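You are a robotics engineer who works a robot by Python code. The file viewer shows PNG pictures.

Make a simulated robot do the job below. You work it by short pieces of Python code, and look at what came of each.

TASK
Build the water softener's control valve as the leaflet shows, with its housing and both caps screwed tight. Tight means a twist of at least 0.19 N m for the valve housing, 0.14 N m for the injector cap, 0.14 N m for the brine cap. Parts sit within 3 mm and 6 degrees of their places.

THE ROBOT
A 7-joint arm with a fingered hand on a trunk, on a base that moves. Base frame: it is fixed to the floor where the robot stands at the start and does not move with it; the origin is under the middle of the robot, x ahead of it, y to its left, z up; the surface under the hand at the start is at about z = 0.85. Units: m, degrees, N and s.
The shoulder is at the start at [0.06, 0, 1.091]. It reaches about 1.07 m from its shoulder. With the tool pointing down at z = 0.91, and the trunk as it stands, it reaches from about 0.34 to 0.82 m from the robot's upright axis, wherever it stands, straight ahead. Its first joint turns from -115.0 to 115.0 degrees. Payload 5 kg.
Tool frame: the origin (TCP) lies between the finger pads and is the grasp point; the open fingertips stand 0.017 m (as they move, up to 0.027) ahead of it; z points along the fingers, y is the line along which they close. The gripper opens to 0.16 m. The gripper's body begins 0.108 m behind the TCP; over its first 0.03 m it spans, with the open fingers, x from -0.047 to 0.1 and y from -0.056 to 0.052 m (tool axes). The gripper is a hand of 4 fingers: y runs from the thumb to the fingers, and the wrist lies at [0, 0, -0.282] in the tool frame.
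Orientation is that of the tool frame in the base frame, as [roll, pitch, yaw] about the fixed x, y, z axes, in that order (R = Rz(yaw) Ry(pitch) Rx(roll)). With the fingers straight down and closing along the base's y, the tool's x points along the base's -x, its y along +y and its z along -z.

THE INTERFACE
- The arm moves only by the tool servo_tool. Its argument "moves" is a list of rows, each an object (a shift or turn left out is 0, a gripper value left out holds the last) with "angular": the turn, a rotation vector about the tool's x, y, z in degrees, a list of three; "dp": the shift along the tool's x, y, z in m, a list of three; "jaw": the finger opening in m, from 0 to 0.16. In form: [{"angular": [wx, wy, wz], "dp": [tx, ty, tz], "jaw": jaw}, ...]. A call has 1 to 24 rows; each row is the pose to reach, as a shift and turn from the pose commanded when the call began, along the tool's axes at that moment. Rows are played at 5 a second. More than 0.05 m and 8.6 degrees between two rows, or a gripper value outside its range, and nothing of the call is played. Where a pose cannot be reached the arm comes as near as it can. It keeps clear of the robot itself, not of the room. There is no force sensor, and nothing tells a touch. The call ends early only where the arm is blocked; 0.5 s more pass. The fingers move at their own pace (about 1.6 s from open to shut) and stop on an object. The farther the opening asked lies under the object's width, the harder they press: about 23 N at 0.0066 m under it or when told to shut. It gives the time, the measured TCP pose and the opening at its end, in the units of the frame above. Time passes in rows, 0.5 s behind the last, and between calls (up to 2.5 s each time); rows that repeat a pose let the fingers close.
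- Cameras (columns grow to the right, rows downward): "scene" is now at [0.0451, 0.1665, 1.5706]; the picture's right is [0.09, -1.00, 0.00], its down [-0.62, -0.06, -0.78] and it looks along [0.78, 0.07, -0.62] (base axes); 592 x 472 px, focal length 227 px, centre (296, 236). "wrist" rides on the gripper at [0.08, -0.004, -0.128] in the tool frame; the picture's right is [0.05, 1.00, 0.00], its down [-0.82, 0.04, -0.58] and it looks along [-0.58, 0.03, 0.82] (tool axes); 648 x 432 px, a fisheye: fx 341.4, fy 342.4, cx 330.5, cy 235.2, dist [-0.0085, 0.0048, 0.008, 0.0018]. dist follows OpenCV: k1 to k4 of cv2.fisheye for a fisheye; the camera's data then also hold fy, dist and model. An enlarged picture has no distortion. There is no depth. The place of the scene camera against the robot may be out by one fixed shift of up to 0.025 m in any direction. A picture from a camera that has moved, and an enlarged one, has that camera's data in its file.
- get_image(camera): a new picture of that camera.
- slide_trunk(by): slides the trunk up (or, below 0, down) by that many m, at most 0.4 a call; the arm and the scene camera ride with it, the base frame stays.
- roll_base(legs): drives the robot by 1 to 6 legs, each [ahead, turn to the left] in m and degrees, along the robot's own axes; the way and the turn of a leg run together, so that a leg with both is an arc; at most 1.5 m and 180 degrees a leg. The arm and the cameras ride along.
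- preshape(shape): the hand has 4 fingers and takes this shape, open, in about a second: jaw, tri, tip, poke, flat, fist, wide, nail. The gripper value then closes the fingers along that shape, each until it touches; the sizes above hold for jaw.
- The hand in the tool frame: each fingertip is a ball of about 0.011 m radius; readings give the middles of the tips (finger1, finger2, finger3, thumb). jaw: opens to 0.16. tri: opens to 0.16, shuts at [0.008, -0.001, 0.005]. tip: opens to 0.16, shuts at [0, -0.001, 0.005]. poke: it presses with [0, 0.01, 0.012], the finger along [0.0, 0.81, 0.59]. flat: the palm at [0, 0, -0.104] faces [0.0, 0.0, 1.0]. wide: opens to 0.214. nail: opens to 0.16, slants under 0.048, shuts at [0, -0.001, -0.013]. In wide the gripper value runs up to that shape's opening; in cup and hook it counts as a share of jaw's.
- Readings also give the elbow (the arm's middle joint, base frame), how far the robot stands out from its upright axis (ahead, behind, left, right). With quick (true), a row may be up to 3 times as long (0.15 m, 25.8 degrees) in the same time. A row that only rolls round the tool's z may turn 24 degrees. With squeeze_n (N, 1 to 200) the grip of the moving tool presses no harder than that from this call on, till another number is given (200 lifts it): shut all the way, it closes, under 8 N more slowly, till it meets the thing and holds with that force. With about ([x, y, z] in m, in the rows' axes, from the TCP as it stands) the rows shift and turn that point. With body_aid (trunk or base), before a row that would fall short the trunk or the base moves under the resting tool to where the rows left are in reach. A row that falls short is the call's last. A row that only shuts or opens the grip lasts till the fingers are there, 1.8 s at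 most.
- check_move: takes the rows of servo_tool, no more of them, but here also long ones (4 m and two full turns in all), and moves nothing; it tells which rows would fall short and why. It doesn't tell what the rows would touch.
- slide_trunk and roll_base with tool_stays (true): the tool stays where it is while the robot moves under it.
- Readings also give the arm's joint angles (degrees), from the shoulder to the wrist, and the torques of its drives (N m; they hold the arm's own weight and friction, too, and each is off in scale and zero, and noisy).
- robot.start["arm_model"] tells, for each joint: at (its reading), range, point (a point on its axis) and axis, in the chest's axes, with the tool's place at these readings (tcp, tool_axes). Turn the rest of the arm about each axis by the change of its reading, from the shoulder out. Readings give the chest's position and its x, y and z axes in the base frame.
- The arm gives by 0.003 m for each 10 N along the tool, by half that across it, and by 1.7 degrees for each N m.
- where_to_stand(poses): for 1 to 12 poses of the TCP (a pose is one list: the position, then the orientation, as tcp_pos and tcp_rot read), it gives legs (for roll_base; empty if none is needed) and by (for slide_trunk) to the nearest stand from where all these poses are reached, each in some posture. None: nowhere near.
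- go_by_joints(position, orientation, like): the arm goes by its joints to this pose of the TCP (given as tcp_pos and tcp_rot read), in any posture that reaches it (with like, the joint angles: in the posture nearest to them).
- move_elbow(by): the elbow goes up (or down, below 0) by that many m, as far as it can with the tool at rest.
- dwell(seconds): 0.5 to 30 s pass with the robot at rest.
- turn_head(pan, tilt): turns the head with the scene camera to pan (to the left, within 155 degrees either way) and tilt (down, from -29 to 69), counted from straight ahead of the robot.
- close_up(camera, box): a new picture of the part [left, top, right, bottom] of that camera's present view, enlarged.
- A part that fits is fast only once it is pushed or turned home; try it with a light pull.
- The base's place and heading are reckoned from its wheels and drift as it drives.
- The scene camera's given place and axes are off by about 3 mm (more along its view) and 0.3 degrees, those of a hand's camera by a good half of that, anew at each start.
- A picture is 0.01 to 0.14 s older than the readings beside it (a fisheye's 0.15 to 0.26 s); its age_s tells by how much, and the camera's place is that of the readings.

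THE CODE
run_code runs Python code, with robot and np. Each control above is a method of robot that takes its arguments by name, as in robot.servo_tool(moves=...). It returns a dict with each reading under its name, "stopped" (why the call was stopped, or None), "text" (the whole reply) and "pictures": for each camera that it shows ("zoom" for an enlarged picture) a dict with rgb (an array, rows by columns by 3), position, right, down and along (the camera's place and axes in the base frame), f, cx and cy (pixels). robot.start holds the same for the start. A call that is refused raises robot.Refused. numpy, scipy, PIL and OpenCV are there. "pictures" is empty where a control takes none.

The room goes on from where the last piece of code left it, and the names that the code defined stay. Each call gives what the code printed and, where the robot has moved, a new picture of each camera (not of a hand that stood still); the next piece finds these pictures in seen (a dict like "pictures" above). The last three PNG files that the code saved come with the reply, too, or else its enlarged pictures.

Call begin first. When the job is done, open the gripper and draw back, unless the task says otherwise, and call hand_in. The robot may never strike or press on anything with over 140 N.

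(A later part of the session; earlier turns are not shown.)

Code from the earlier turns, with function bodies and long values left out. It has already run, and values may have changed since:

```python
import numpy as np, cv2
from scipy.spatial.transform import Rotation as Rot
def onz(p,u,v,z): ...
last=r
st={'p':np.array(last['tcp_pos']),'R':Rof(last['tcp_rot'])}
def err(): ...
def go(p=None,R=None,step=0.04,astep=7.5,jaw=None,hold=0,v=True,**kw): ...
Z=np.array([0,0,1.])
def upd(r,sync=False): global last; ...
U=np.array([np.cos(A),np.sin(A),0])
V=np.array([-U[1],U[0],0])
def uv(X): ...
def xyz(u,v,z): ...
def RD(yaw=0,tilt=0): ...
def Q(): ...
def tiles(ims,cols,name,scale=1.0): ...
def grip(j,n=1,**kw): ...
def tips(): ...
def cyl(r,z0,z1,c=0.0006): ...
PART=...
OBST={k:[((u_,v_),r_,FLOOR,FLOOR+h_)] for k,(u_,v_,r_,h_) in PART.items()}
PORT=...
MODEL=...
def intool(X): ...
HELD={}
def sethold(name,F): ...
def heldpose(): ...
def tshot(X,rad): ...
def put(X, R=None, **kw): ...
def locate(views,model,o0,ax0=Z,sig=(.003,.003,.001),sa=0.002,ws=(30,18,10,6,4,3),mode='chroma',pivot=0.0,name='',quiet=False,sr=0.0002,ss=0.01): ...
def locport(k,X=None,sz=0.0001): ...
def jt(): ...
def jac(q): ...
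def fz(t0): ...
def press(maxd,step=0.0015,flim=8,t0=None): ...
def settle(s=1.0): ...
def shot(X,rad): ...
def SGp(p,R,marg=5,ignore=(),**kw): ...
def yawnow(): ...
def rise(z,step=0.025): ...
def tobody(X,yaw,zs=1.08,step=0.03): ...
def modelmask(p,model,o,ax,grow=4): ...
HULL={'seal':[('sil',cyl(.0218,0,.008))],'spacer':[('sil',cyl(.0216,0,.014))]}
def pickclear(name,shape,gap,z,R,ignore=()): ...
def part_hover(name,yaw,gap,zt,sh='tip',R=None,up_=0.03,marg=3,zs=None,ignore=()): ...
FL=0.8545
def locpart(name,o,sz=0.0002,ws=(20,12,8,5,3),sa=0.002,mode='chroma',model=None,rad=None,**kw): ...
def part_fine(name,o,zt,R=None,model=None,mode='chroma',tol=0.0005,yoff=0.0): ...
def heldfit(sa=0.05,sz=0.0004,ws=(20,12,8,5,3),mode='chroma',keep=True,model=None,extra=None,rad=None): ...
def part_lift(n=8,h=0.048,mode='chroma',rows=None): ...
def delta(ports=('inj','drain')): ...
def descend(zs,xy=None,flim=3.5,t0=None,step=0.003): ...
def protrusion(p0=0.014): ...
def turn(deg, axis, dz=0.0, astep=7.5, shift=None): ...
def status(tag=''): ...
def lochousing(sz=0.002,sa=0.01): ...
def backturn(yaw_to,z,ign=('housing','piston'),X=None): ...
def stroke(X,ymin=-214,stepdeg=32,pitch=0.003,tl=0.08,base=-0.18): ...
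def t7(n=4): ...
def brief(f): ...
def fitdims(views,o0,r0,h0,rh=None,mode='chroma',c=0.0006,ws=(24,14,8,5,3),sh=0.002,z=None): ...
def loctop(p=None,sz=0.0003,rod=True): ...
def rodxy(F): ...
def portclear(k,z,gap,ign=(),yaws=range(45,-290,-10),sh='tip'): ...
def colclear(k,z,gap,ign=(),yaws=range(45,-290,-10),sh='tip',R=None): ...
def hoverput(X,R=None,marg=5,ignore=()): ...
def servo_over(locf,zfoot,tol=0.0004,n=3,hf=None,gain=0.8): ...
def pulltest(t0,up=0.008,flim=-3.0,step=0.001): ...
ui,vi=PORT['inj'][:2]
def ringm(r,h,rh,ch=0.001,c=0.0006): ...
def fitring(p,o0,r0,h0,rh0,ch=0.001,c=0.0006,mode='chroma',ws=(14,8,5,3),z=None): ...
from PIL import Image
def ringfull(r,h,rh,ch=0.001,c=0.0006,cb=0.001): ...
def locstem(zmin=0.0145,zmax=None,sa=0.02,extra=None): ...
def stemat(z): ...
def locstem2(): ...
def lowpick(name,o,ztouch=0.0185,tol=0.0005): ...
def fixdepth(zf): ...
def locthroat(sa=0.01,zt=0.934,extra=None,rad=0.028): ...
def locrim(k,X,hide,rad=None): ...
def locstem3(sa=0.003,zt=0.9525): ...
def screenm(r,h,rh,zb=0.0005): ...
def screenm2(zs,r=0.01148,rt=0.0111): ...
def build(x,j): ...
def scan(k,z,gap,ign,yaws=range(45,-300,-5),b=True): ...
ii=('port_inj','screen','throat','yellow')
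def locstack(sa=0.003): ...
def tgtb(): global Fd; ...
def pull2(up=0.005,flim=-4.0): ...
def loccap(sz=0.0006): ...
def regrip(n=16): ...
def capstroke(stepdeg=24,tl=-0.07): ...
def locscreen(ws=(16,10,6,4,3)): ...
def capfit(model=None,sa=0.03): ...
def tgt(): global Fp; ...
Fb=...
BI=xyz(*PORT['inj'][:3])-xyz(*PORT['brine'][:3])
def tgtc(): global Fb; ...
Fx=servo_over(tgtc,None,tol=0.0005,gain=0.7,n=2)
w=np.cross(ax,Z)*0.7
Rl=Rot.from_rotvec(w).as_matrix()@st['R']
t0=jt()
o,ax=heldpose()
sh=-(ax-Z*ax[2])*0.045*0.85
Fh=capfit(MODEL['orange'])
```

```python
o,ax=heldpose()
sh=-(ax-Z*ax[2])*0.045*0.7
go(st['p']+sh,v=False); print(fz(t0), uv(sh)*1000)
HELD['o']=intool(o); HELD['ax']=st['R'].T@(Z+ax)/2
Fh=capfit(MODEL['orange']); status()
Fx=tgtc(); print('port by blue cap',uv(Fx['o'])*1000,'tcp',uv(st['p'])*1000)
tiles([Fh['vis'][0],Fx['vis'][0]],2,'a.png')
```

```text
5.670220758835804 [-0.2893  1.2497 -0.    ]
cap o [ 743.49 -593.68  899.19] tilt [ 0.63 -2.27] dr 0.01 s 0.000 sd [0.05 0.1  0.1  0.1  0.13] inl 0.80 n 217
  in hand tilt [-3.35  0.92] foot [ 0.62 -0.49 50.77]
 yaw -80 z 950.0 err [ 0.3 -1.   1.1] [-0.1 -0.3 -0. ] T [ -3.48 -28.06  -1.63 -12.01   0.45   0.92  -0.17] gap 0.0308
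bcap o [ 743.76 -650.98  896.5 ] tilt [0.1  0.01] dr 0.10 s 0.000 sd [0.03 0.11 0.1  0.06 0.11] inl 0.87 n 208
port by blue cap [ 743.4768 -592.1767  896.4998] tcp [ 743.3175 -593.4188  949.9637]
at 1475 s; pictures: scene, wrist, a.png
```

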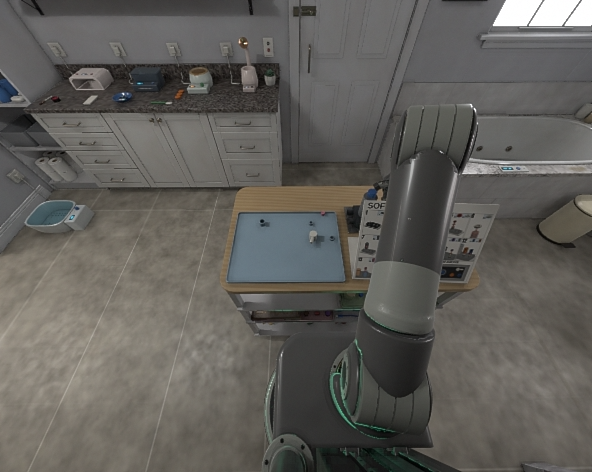

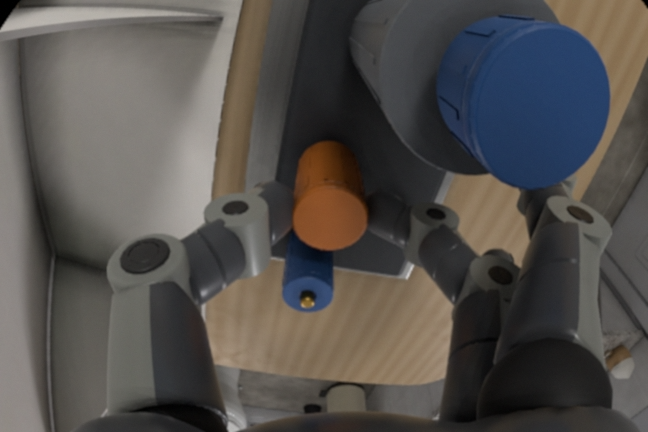

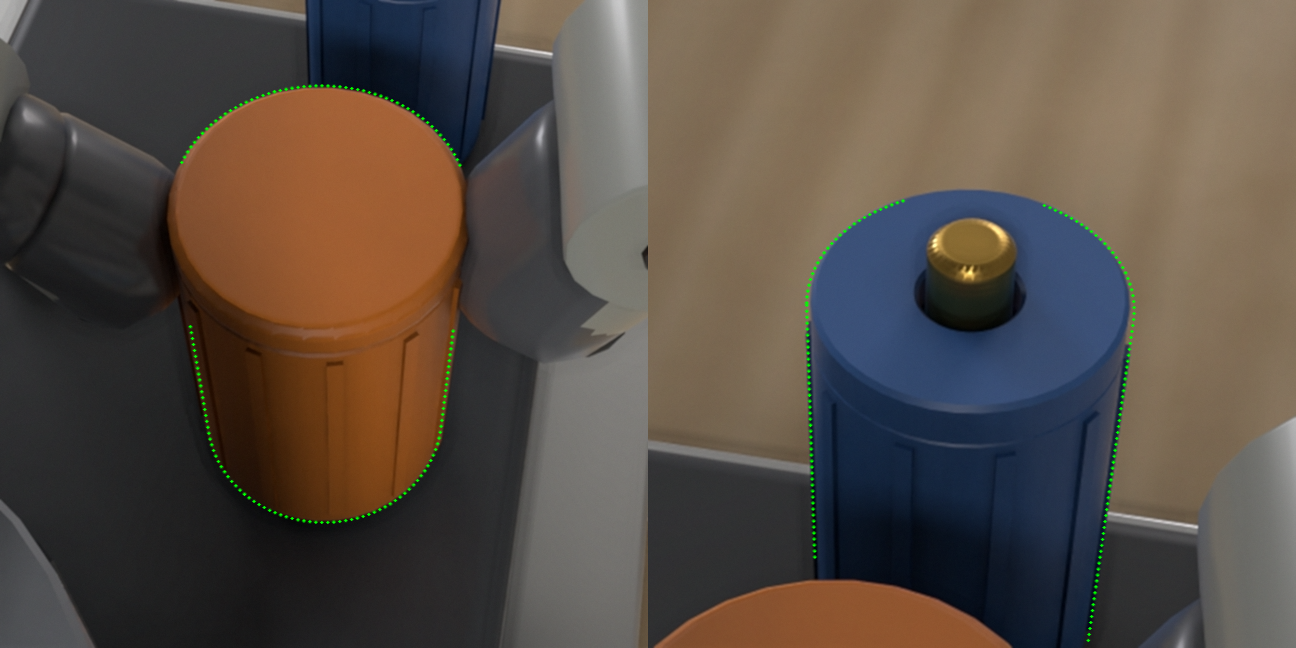

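```python
go(st['p']-0.0026*V+0.0006*U+0.001*Z,v=False); status()
HELD.clear(); grip(0.044,2); settle(); status()
oc=xyz(0.7443,-0.5963,0.901)
def capview(oc,sa=0.03):
    p=shot(oc+0.028*Z,0.04)
    F=locate(p,MODEL['orange'],oc,sig=(0.002,0.002,0.0005),sa=sa,pivot=0.03,name='cap',ws=(16,10,6,4,3),sr=0.00002,ss=0.0003)
    return F,p
go(st['p']+0.004*Z,RD(-80),v=False)
Fa,pa=capview(oc)
SGp(st['p'].copy(),RD(-138),marg=4,ignore=ii,v=False)
Fb_,pb=capview(oc)
tiles([Fa['vis'][0],Fb_['vis'][0]],2,'a.png')
```

```text
yaw -80 z 951.0 err [-0.2  1.4  0.3] [ 0.  -0.1 -0. ] T [ -2.25 -29.33  -2.97 -14.11   0.26   0.52  -0.21] gap 0.0308
 yaw -80 z 951.0 err [-0.5  2.7 -0.7] [-0.1 -0.1 -0. ] T [ -1.62 -31.1   -3.91 -14.93   0.16   0.32  -0.14] gap 0.0452
cap o [ 744.15 -595.14  902.69] tilt [-0.13 -0.24] dr 0.02 s 0.000 sd [0.03 0.12 0.21 0.06 0.13] inl 0.94 n 291
cap o [ 743.79 -596.27  902.62] tilt [-0.17  0.06] dr 0.02 s 0.000 sd [0.11 0.11 0.25 0.12 0.14] inl 0.71 n 292
at 1482 s; pictures: scene, wrist, a.png
```

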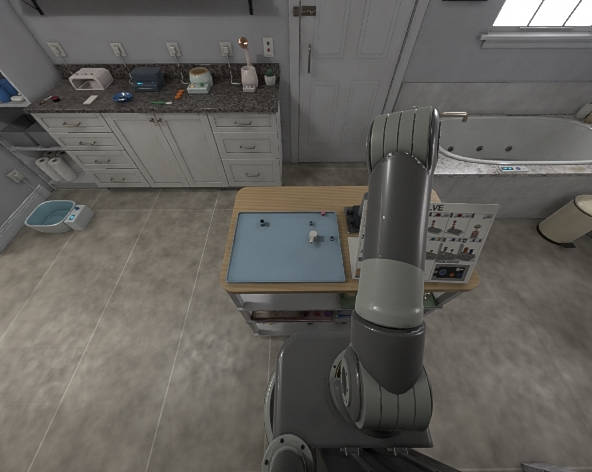

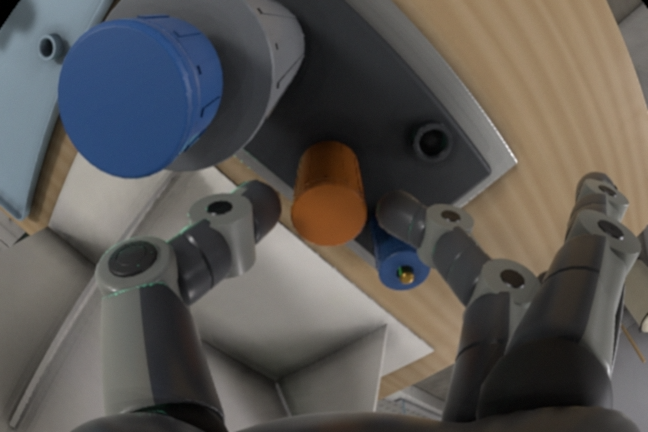

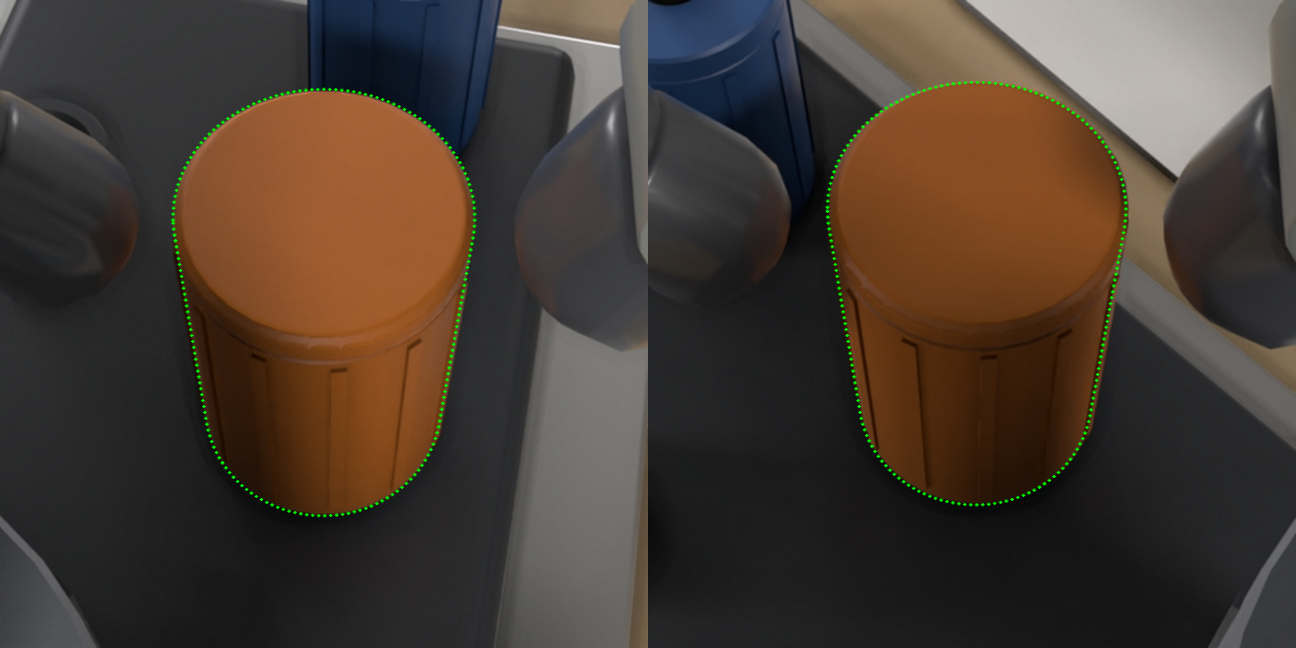

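```python
S=scan('inj',0.946,0.044,ii,yaws=(-70,-75,-80,-135,-141,-145)); print(S)
CAP={'name':'orange','o':np.array([Fa['o'][0],Fa['o'][1],0.902]),'h':0.0535,'zt':0.050,'gap':0.044,'y0':-75,'y1':-141,'ign':ii,'pitch':0.002,'total':0.0}
F=regrip(14)
settle(); t0=jt(); press(0.001,step=0.001,flim=3,t0=t0)
r_=capstroke(stepdeg=22); print(r_,CAP['total'])
fs=pull2(0.005,-6.5)
```

```text
{-70: (7.5, 'knob', 'f1b'), -75: (12.6, 'knob', 'f1'), -80: (17.8, 'knob', 'f1'), -135: (14.3, 'bcap', 'f2'), -141: (9.6, 'bcap', 'f2'), -145: (6.6, 'bcap', 'f2')}
cap [ 743.6 -595.1  902.6] tilt [-0.1  0.2] inl 0.87 off [ 0.4 -0.5]
down 1.0  zerr 0.1  F 2.0 gap 0.0308
 yaw -97 z 950.9 err [-0.4  1.1 -1.3] [-0.  0. -0.] T [ -3.37 -30.89  -2.78 -14.34   0.58   0.81  -0.18] gap 0.0308
 yaw -119 z 950.8 err [-0.5  0.9 -1.2] [ 0.1  0.  -0.2] T [ -2.63 -31.06  -4.95 -14.41   0.3    0.33  -0.17] gap 0.0308
 yaw -141 z 950.6 err [-0.8  1.1 -1.2] [ 0.1 -0.1 -0.1] T [ -3.64 -30.88  -5.29 -14.17   0.69   0.85  -0.12] gap 0.0307
end 66.0
pull [(0.1, np.float64(-2.2)), (-2.3, np.float64(-2.9)), (-3.7, np.float64(-3.7)), (-6.0, np.float64(-4.4)), (-8.8, np.float64(-5.0))] back -1.0
at 1496 s; pictures: scene, wrist, 2174_zoom.png
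```

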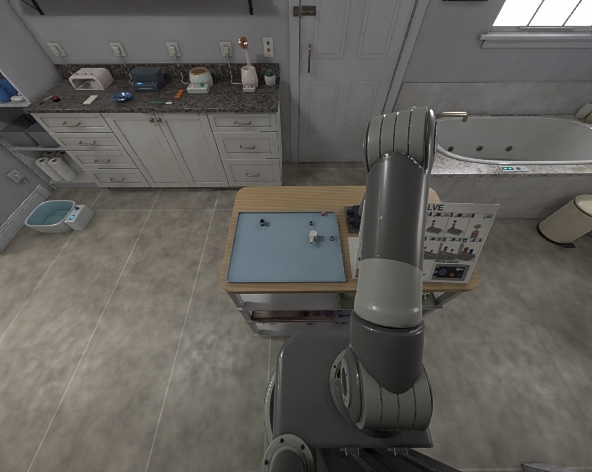

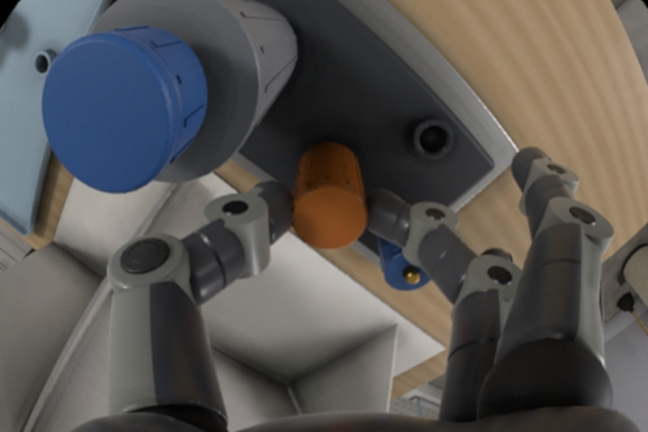

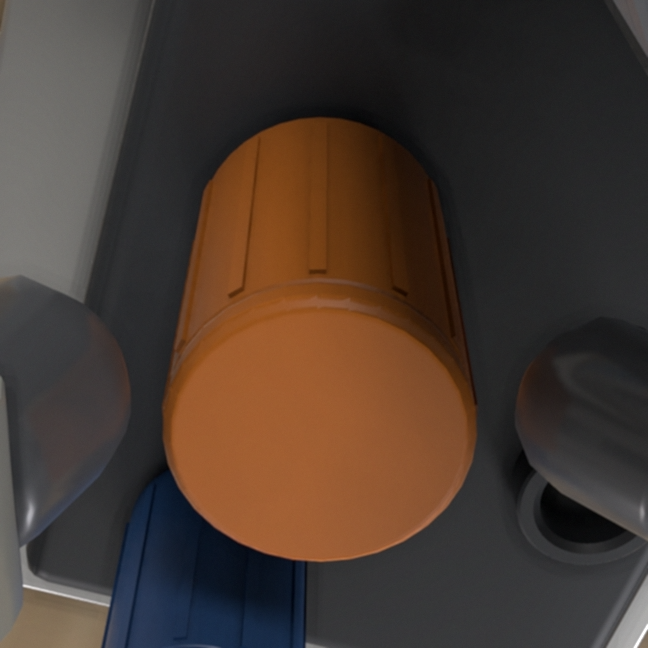

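```python
def capstroke(stepdeg=24,tl=-0.07):
    X=np.array([st['p'][0],st['p'][1],0.0]); log=[]
    while True:
        y=yawnow()
        if y-CAP['y1']<4: print('  T7,T2,zerr',log); return 'end'
        d=min(stepdeg,y-CAP['y1']); dz=CAP['pitch']*d/360
        turn(d,X,dz=dz); settle(0.5)
        T=jt(); log.append((float(T[6]),round(float(T[1]),1),round(float(err()[0][2])*1000,1)))
        CAP['total']+=d; CAP['o'][2]-=dz
        if last.get('stopped'): print(log); raise RuntimeError(last['stopped'])
        if T[6]>tl: print('  T7,T2,zerr',log); return 'torque'
for i in range(7):
    F=regrip(15); r_=capstroke(stepdeg=22); print(r_,round(CAP['total']),round(CAP['o'][2],4))
    if r_!='end': break
tiles(F['vis'],1,'a.png')
```

```text
cap [ 743.8 -595.4  902.2] tilt [0.  0.1] inl 0.79 off [-0.  -0.4]
  T7,T2,zerr [(-0.23, -31.7, -1.5), (-0.18, -33.2, -1.3), (-0.21, -31.7, -1.5)]
end 132 0.9013
cap [ 743.3 -595.4  901.7] tilt [ 0.2 -0.1] inl 0.95 off [-0.2 -0.8]
  T7,T2,zerr [(-0.19, -31.5, -1.5), (-0.19, -31.0, -1.6), (-0.24, -30.9, 0.5)]
end 198 0.9009
cap [ 744.1 -595.5  901.5] tilt [ 0.1 -0.1] inl 0.79 off [-0.4 -0.1]
  T7,T2,zerr [(-0.24, -31.4, -0.8), (-0.2, -31.2, -0.7), (-0.2, -31.4, -0.6)]
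end 264 0.9005
cap [ 743.4 -596.   900.7] tilt [0.1 0. ] inl 0.83 off [-0.7 -0.9]
  T7,T2,zerr [(-0.18, -31.6, -1.0), (-0.26, -32.9, -0.8), (-0.2, -31.2, -1.0)]
end 330 0.9002
cap [ 743.7 -595.6  900.6] tilt [ 0.1 -0.1] inl 0.74 off [-0.4 -0.5]
  T7,T2,zerr [(-0.2, -31.2, -0.0), (-0.25, -31.1, -0.1), (-0.2, -31.1, -0.1)]
end 396 0.8998
cap [ 743.6 -595.5  899.7] tilt [-0.2  0.3] inl 0.80 off [ 0.  -0.7]
  T7,T2,zerr [(-0.2, -30.5, 0.0), (-0.18, -31.4, 0.0), (-0.19, -32.3, 0.3)]
end 462 0.8994
cap [ 743.9 -595.1  899.8] tilt [ 0.1 -0.1] inl 0.94 off [ 0.  -0.1]
  T7,T2,zerr [(-0.22, -32.6, -0.5), (-0.26, -31.8, -0.7), (-0.15, -30.4, -0.8)]
end 528 0.8991
at 1574 s; pictures: scene, wrist, a.png
```

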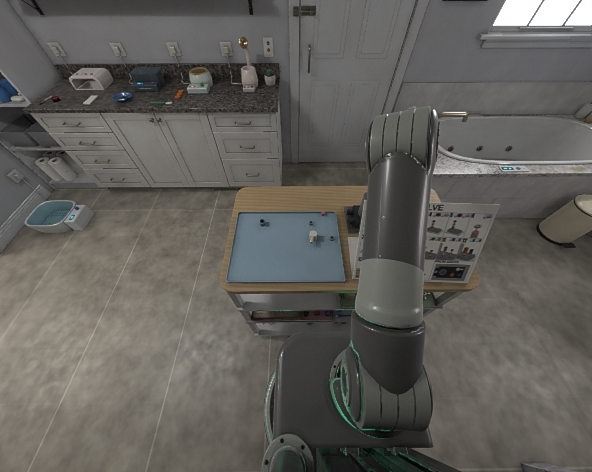

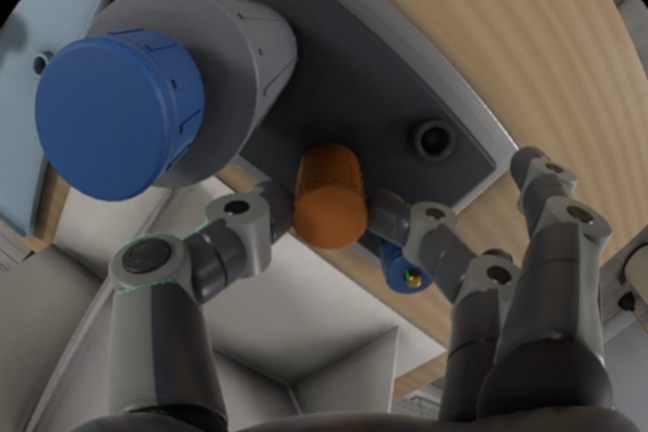

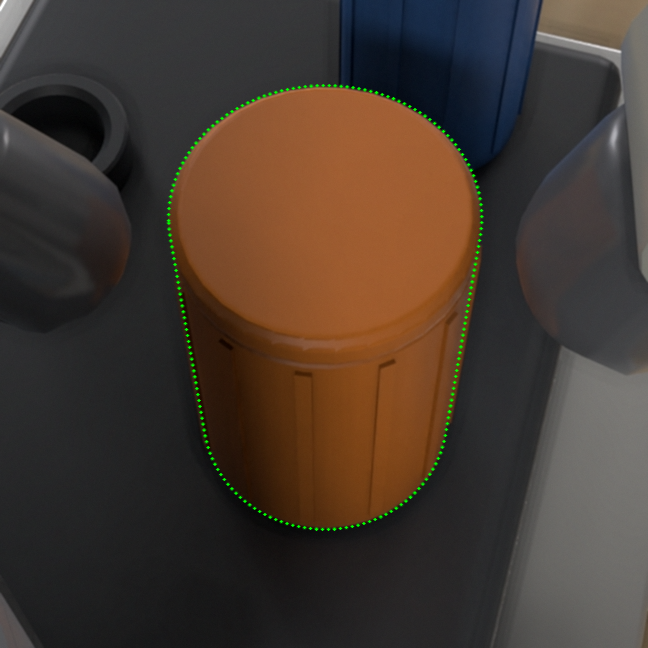

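```python
for i in range(7):
    F=regrip(15); r_=capstroke(stepdeg=22 if CAP['total']<900 else 13.2); print(r_,round(CAP['total']),round(CAP['o'][2],4))
    if r_!='end': break
tiles(F['vis'],1,'a.png')
```

```text
cap [ 743.5 -595.6  899.4] tilt [ 0.2 -0. ] inl 0.79 off [-0.3 -0.7]
  T7,T2,zerr [(-0.24, -33.1, -1.3), (-0.23, -33.6, -1.2), (-0.21, -33.0, 1.2)]
end 594 0.8987
cap [ 743.7 -594.5  898.6] tilt [0. 0.] inl 0.90 off [ 0.7 -0.2]
  T7,T2,zerr [(-0.22, -31.2, 0.2), (-0.25, -31.2, 0.4), (-0.19, -31.3, 0.7)]
end 660 0.8983
cap [ 743.9 -595.3  898.1] tilt [-0.   0.2] inl 0.84 off [ 0.1 -0.2]
  T7,T2,zerr [(-0.2, -31.5, 0.4), (-0.24, -32.6, 0.6), (-0.18, -31.4, 0.4)]
end 726 0.898
cap [ 743.5 -595.   898.1] tilt [0.2 0.1] inl 0.78 off [ 0.3 -0.4]
  T7,T2,zerr [(-0.24, -33.4, 0.7), (-0.21, -33.2, 0.7), (-0.25, -31.5, 2.0)]
end 792 0.8976
cap [ 743.3 -595.5  897.4] tilt [0.1 0. ] inl 0.95 off [-0.1 -0.8]
  T7,T2,zerr [(-0.25, -32.8, 0.4), (-0.21, -32.7, 0.4), (-0.19, -30.3, 0.3)]
end 858 0.8972
cap [ 743.9 -595.2  897.3] tilt [ 0.  -0.1] inl 0.81 off [-0.1 -0.3]
  T7,T2,zerr [(-0.19, -31.5, -0.3), (-0.18, -31.4, 0.3), (-0.24, -32.5, 0.5)]
end 924 0.8969
cap [ 743.8 -595.5  897.1] tilt [0.1 0. ] inl 0.84 off [-0.3 -0.4]
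  T7,T2,zerr [(-0.22, -33.4, -1.4), (-0.18, -33.5, -1.3), (-0.18, -32.8, -1.3), (-0.19, -32.7, -1.4), (-0.15, -32.9, -1.3)]
end 990 0.8965
at 1657 s; pictures: scene, wrist, a.png
```

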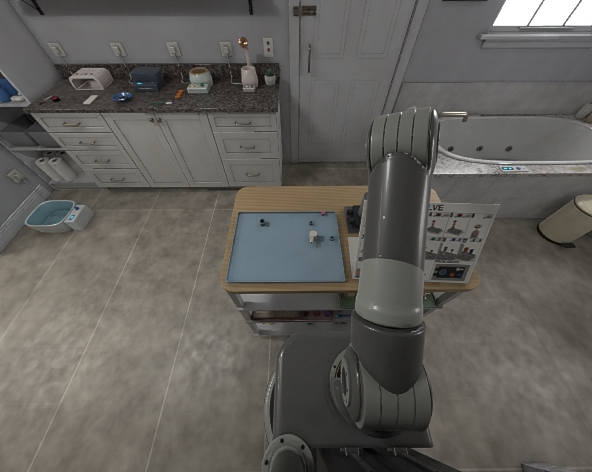

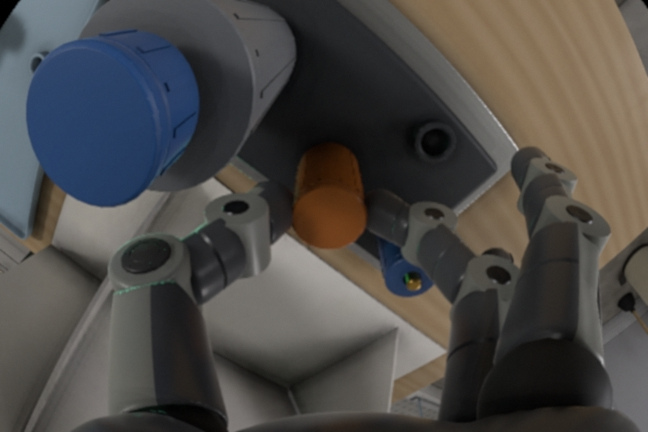

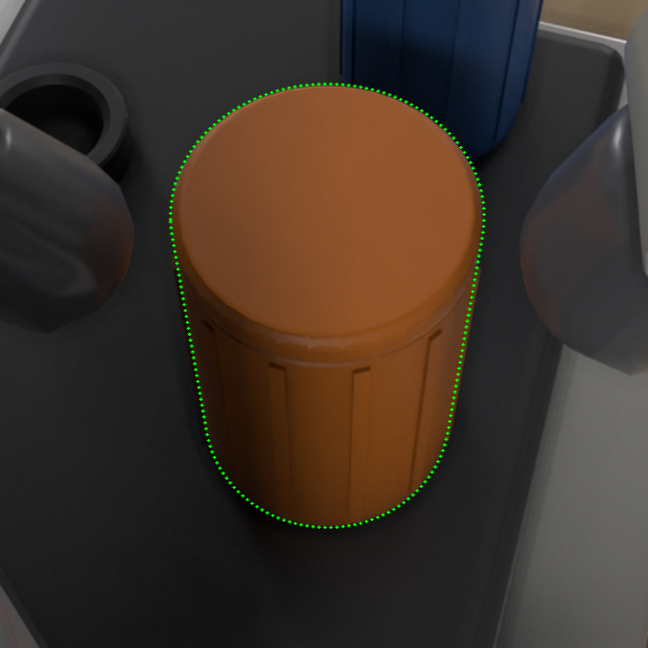

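```python
for i in range(4):
    F=regrip(15); r_=capstroke(stepdeg=11); print(r_,round(CAP['total']),round(CAP['o'][2],4),yawnow())
    if r_!='end': break
print(t7(4))
tiles(F['vis'],1,'a.png')
```

```text
cap [ 743.4 -595.5  896.3] tilt [0.1 0. ] inl 0.96 off [-0.1 -0.7]
  T7,T2,zerr [(-0.25, -31.9, -0.2), (-0.24, -32.7, 0.0), (-0.2, -32.5, 0.1), (-0.24, -31.3, -0.2), (-0.2, -31.1, -0.2), (-0.22, -31.0, -0.1)]
end 1056 0.8961 -140.99999999999974
cap [ 743.9 -595.5  896.2] tilt [-0.   0.2] inl 0.81 off [-0.1 -0.3]
  T7,T2,zerr [(-0.11, -33.3, -0.3), (0.03, -33.6, -0.2)]
torque 1078 0.896 -96.9999999999998
(array([-0.02, -0.01, -0.04,  0.  ]), -0.018)
at 1682 s; pictures: scene, wrist, a.png
```

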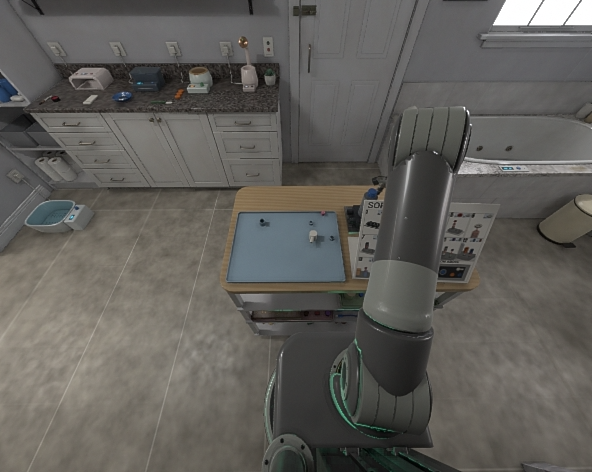

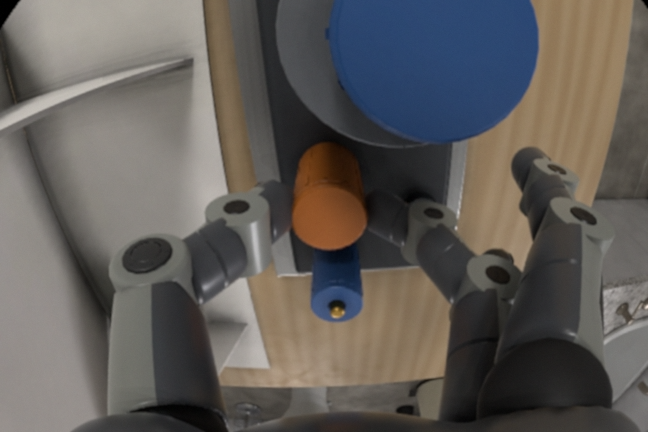

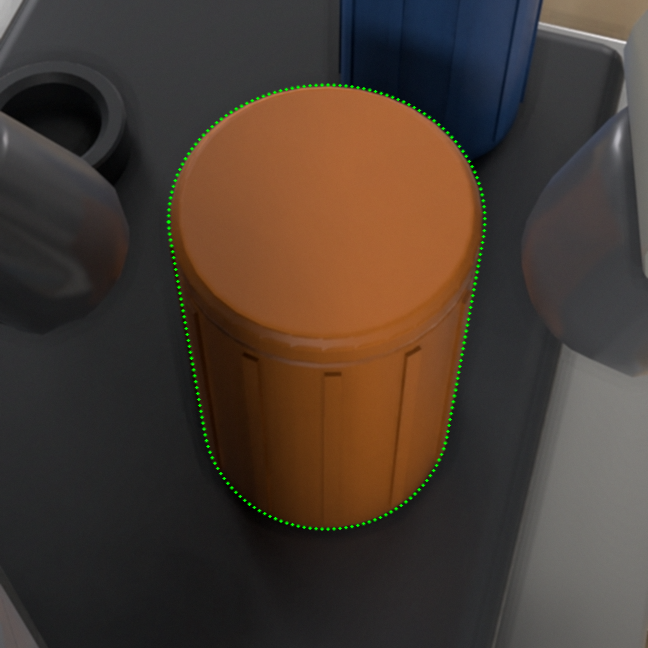

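```python
X=np.array([st['p'][0],st['p'][1],0.0])
for i in range(5):
    turn(3,X); v,m=t7(4); print(round(yawnow()),v,m,last['finger_gap']); CAP['total']+=3
    if m>0.07: break
status()
grip(CAP['gap'],2); print('free',t7(3))
F=loccap(sz=0.002); print(uv(F['o'])*1000,np.degrees(F['x'][3:5]))
for k in ('screen','yellow','throat'): OBST.pop(k,None)
OBST['orange']=[((ui,vi),0.0176,0.895,0.9495)]
go(st['p']+0.03*Z,step=0.01,v=False)
rise(1.10)
tiles(F['vis'],1,'a.png')
```

```text
-100 [0.05 0.04 0.04 0.03] 0.04 0.0271
-103 [0.11 0.03 0.07 0.05] 0.065 0.0271
-106 [0.12 0.07 0.07 0.1 ] 0.09 0.0271
 yaw -106 z 946.0 err [ 0.   0.8 -0.2] [ 0.  -0.   0.3] T [ -2.54 -32.88  -4.81 -16.84   0.54   0.29   0.1 ] gap 0.0271
free (array([-0.24, -0.17, -0.18]), -0.197)
[ 743.8668 -595.5316  895.818 ] [0.2273 0.134 ]
at 1697 s; pictures: scene, wrist, a.png
```

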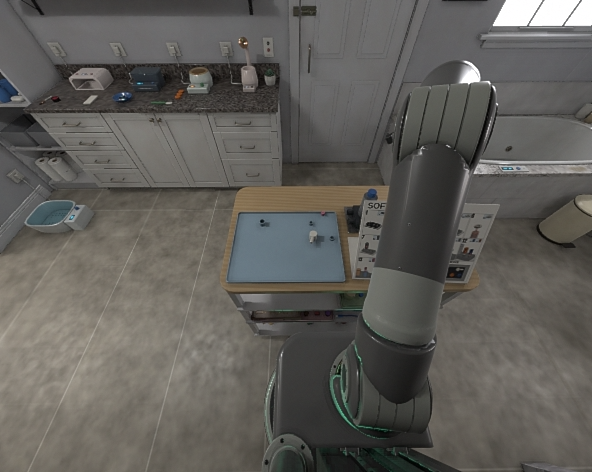

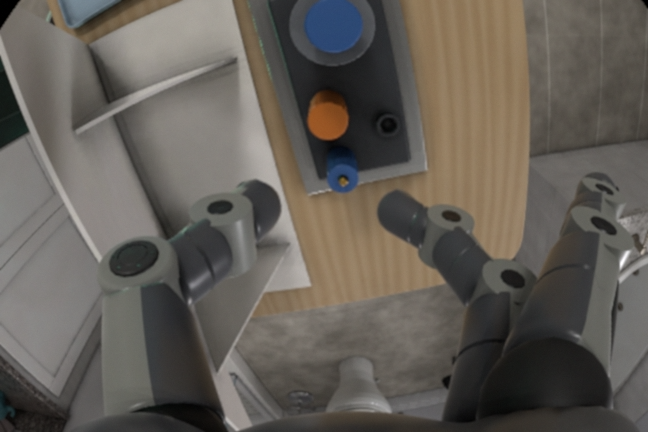

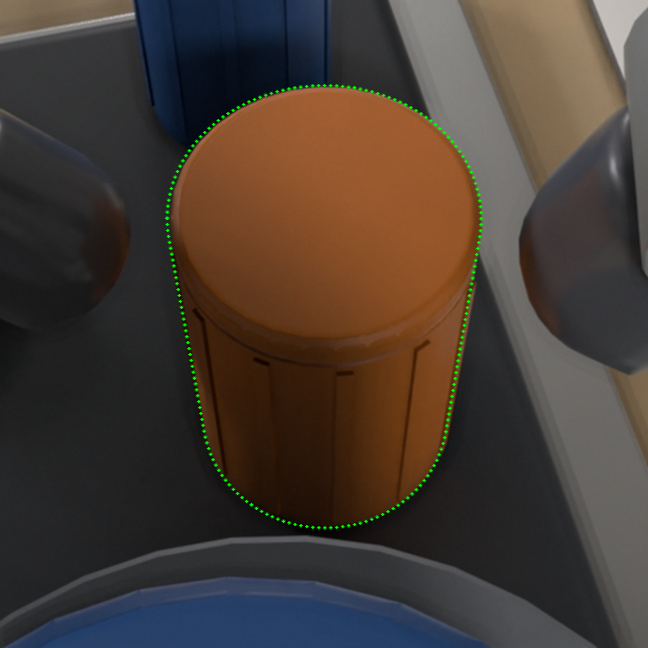

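```python
C=colclear('drain',0.917,0.028,('port_drain','body'),yaws=range(45,-290,-10))
print({k:v for k,v in C.items() if v[0]>5})
ku,kv=PART['pink'][:2]
for y in (-165,-170,-175,-180,-185,-190,-195,10,5,0,-5,-10):
    print(y,[pickclear('pink','tip',0.028,FL+z,RD(y)) for z in (0.020,0.0215)])
```

```text
{-165: (6.9, 'housing', 'th'), -175: (9.7, 'housing', 'th'), -185: (16.1, 'housing', 'th'), -195: (16.9, 'bcap', 'f2'), -205: (8.9, 'bcap', 'f2')}
-165 [(-19.5, 'body', 'f3'), (-18.0, 'body', 'f3')]
-170 [(-19.5, 'body', 'f3'), (-18.0, 'body', 'f3')]
-175 [(-19.5, 'body', 'f3'), (-18.0, 'body', 'f3')]
-180 [(-19.5, 'body', 'f3'), (-18.0, 'body', 'f3')]
-185 [(-19.5, 'body', 'f3'), (-18.0, 'body', 'f1')]
-190 [(-19.5, 'body', 'f1'), (-18.0, 'body', 'f1')]
-195 [(-19.5, 'body', 'f1'), (-18.0, 'body', 'f1')]
10 [(-3.8, 'rimF', 'th'), (-2.5, 'rimF', 'th')]
5 [(-2.3, 'rimF', 'th'), (-1.2, 'rimF', 'th')]
0 [(-0.6, 'rimF', 'th'), (0.4, 'rimF', 'th')]
-5 [(-1.0, 'rimF', 'f2'), (-0.0, 'rimF', 'f2')]
-10 [(-2.6, 'rimF', 'f2'), (-1.5, 'rimF', 'f2')]
at 1697 s; pictures: none, as the robot has not moved
```

```python
part_hover('pink',-1,0.028,0.021,up_=0.024,zs=1.10)
p=shot(xyz(ku,kv,FL+0.008),0.024)
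F=fitring(p,xyz(ku,kv,FL),0.008,0.017,0.002,ws=(30,20,12,8,5,3),ch=0.0005)
tiles([F['vis'][0]],1,'a.png'); status()
z2=robot.close_up(camera='scene',box=[352,255,402,290])
Image.fromarray(z2['pictures']['zoom']['rgb']).save('b.png')
```

```text
q [-1.2, 50.7, 1.2, 79.7, -16.8, 57.9, -101.4] elbow [ 0.468  -0.3549  1.4065]
uv [ 793.37 -345.14  854.5 ] r h rh [ 8.1  17.38  2.47] sd [0.02 0.02 0.02 0.08 0.02] inl 1.00 n 258
 yaw -1 z 898.8 err [-0.1  3.2 -0.3] [-0.  -0.3 -0.2] T [ -2.33 -32.49   0.13 -14.53   0.2    0.46  -0.21] gap 0.0273
at 1706 s; pictures: scene, wrist, a.png, b.png
```

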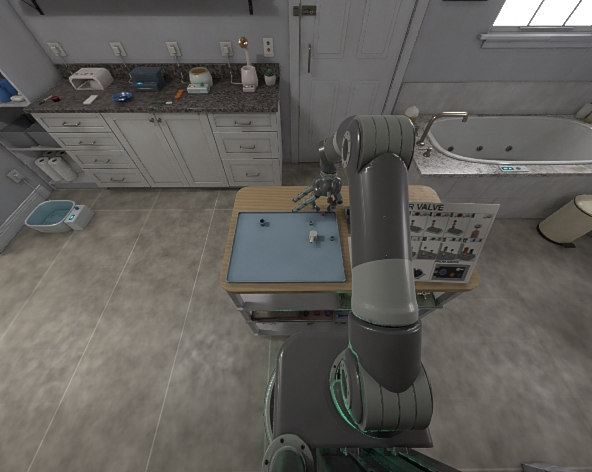

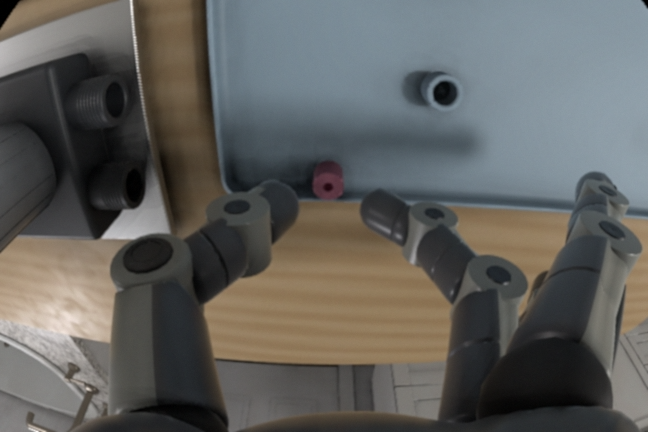

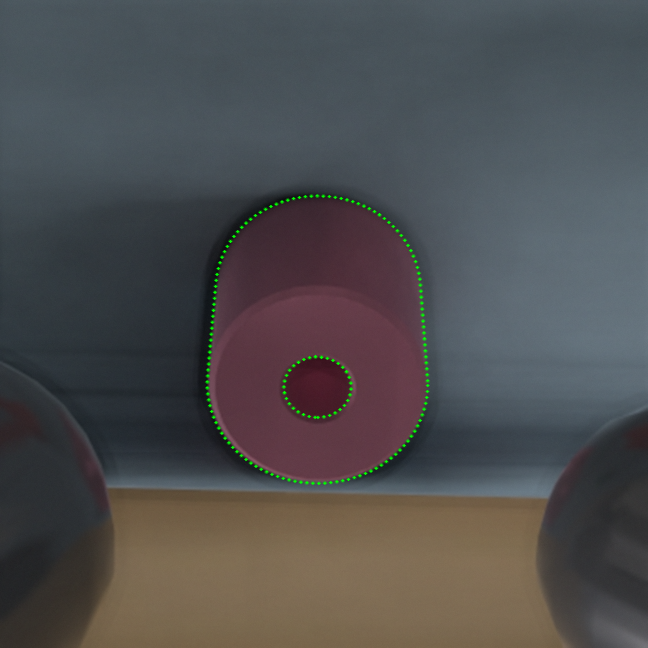

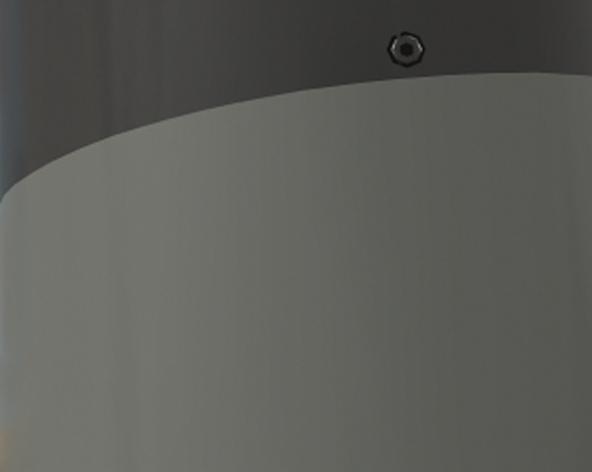

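```python
print('rim outer',uv(onz(p,330,493,0.8625)))
MODEL['pink']=F['model']; HULL['pink']=[('sil',cyl(0.0086,-0.0003,0.0178))]
PART['pink']=(ku,kv,0.0081,0.0174)
F=part_fine('pink',F['o'],0.025)
settle(); t0=jt()
d=press(0.004,step=0.001,flim=1.6,t0=t0)
F=locpart('pink',F['o']); e=intool(F['o']); print(e*1000, fz(t0)); tiles(F['vis'],1,'a.png'); status()
```

```text
rim outer [ 0.8073 -0.3438  0.8625]
pink o [ 792.57 -344.46  854.44] tilt [ 0.   -0.09] dr -0.00 s -0.003 sd [0.11 0.01 0.19 0.09 0.07] inl 0.94 n 287
[0.8118 0.6713 0.    ]
pink o [ 791.93 -343.95  854.43] tilt [-0.01 -0.1 ] dr -0.00 s -0.004 sd [0.11 0.01 0.19 0.09 0.07] inl 0.93 n 283
[0.8108 0.6353 0.    ]
pink o [ 792.28 -344.42  854.47] tilt [ 0.02 -0.09] dr 0.00 s -0.001 sd [0.11 0.01 0.19 0.09 0.07] inl 0.93 n 285
[-0.19   -0.3434 -0.    ]
gap 0.0273 [[30.1, 123.0, -13.9], [-0.4, 23.8, 6.3], [-30.4, 123.5, -13.7], [0.7, -26.4, 4.3]]
down 1.0  zerr 1.2  F -0.8 gap 0.0273
down 2.0  zerr -1.0  F -0.1 gap 0.0273
down 3.0  zerr -1.1  F -0.1 gap 0.0273
down 4.0  zerr -0.0  F -0.1 gap 0.0273
pink o [ 791.6  -344.7   854.35] tilt [-0.05 -0.09] dr 0.00 s -0.008 sd [0.11 0.01 0.19 0.09 0.07] inl 0.93 n 286
[ 0.4851 -0.6333 21.1467] -0.1442058373645867
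 yaw -1 z 875.5 err [ 0.5  1.7 -0. ] [-0.  -0.3 -0.2] T [ -2.12 -32.65  -0.17 -14.35   0.21   0.47  -0.18] gap 0.0273
at 1714 s; pictures: scene, wrist, a.png
```

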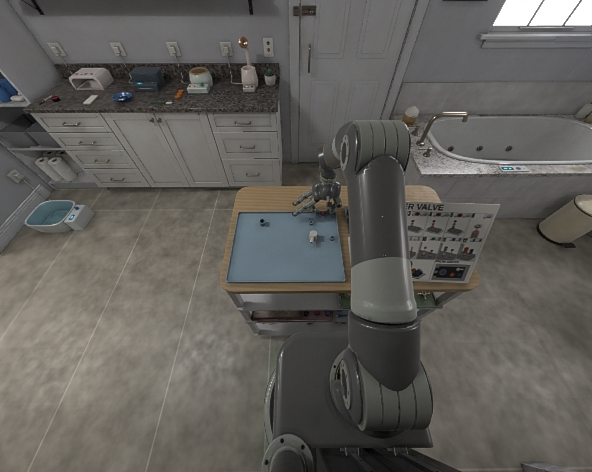

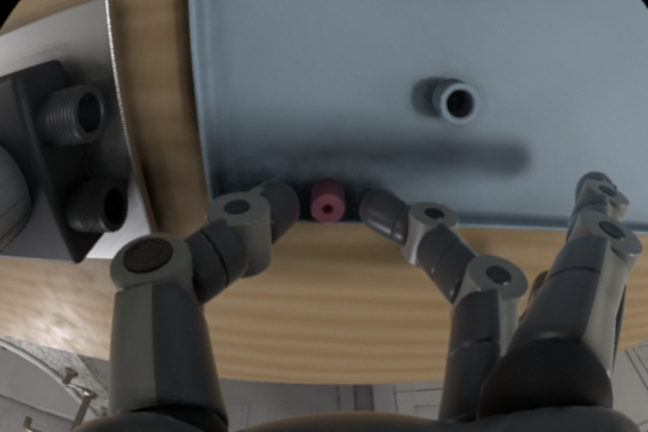

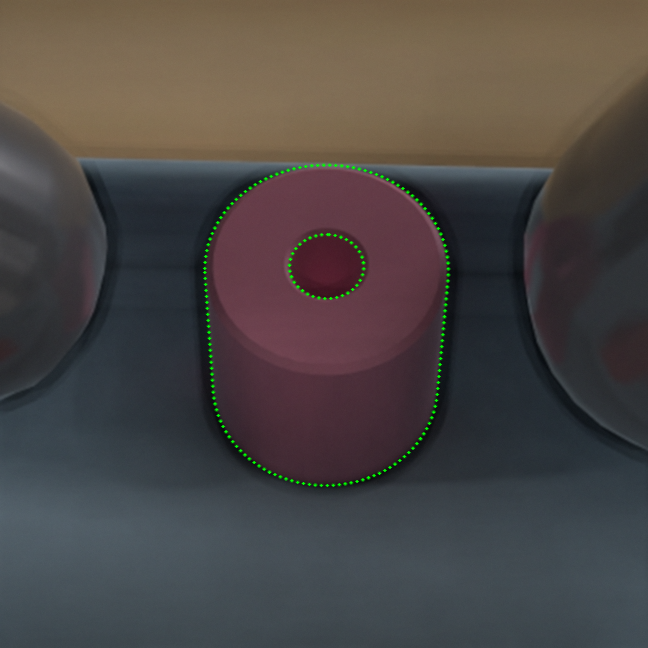

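```python
sethold('pink',F); HELD['part']='pink'; HELD['zg']=0.016
F=part_lift(6,0.048); status()
upd(robot.dwell(seconds=2)); Fh=heldfit(sa=0.05,sz=0.0002,rad=0.018); tips(); tiles(Fh['vis'],1,'b.png')
```

```text
gap 0.0116 [[30.3, 100.5, 3.3], [0.3, 14.9, 6.0], [-30.4, 99.2, 2.8], [-0.5, -18.3, 3.7]]
pink o [ 791.96 -343.9   899.84] tilt [ 0.74 -0.57] dr -0.03 s -0.011 sd [0.2  0.02 0.33 0.19 0.13] inl 1.00 n 163
  in hand tilt [-0.74 -0.55] foot [ 0.13  0.17 21.66]
 yaw -1 z 921.5 err [ 1.2  1.7 -1.3] [-0.3  0.  -0.1] T [ -2.17 -32.17   0.01 -14.92   0.24   0.48  -0.16] gap 0.0116
pink o [ 792.02 -343.91  899.71] tilt [ 0.76 -0.56] dr -0.03 s -0.010 sd [0.11 0.02 0.19 0.18 0.13] inl 1.00 n 164
  in hand tilt [-0.77 -0.54] foot [ 0.08  0.16 21.79]
gap 0.0116 [[30.3, 100.5, 3.3], [0.3, 14.9, 6.0], [-30.4, 99.2, 2.8], [-0.5, -18.3, 3.7]]
at 1721 s; pictures: scene, wrist, b.png
```

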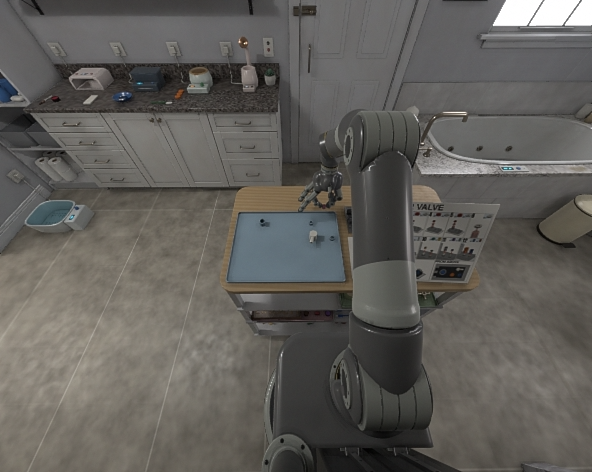

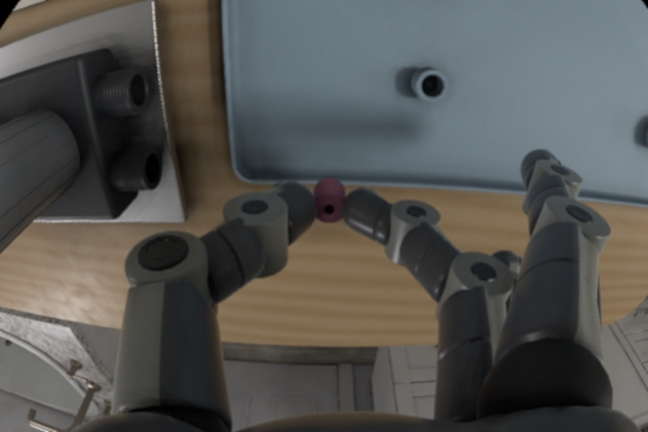

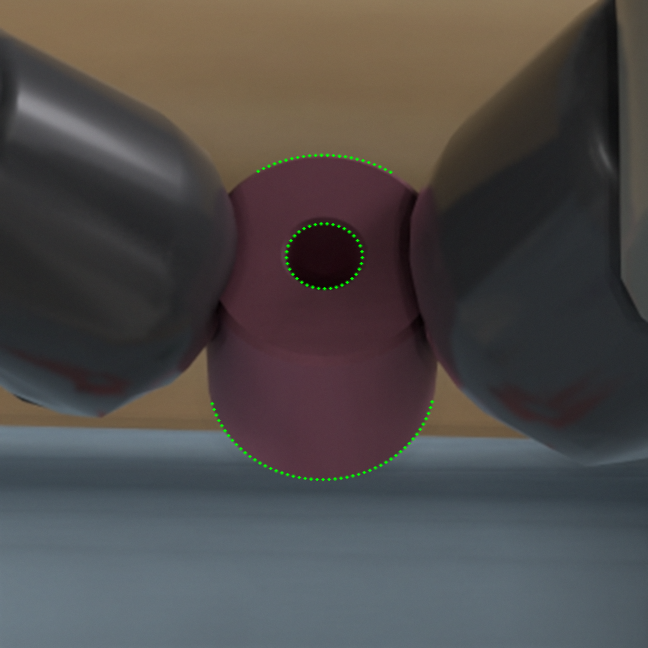

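```python
fixdepth(0.0215)
Xd=xyz(*PORT['drain'][:3])
tobody(Xd,-190,zs=1.10)
hoverput(Xd+0.028*Z)
Fh=heldfit(sz=0.0002,rad=0.018); fixdepth(0.0215)
Fd=locport('drain')
tiles([Fd['vis'][0],Fh['vis'][0]],2,'a.png'); status(); Q()
z2=robot.close_up(camera='scene',box=[352,255,402,290])
Image.fromarray(z2['pictures']['zoom']['rgb']).save('b.png')
```

```text
pink o [ 797.57 -624.52  930.65] tilt [-0.04 -0.19] dr 0.00 s -0.002 sd [0.12 0.03 0.19 0.17 0.12] inl 1.00 n 167
  in hand tilt [-0.77 -0.35] foot [ 0.52  0.58 21.52]
drain o [ 797.04 -625.46  902.68] tilt [-0.01 -0.  ] dr 0.05 s 0.006 sd [0.05 0.01 0.1  0.11 0.11] inl 0.80 n 294
 yaw -190 z 952.2 err [ 0.8  2.4 -0.3] [ 0.1  0.2 -0. ] T [ -2.03 -33.91  -8.46 -13.93   0.07   0.38  -0.23] gap 0.01
q [3.2, 60.6, -37.7, 62.1, 12.0, 81.4, 37.9] elbow [ 0.4989 -0.4089  1.3545]
at 1735 s; pictures: scene, wrist, a.png, b.png
```

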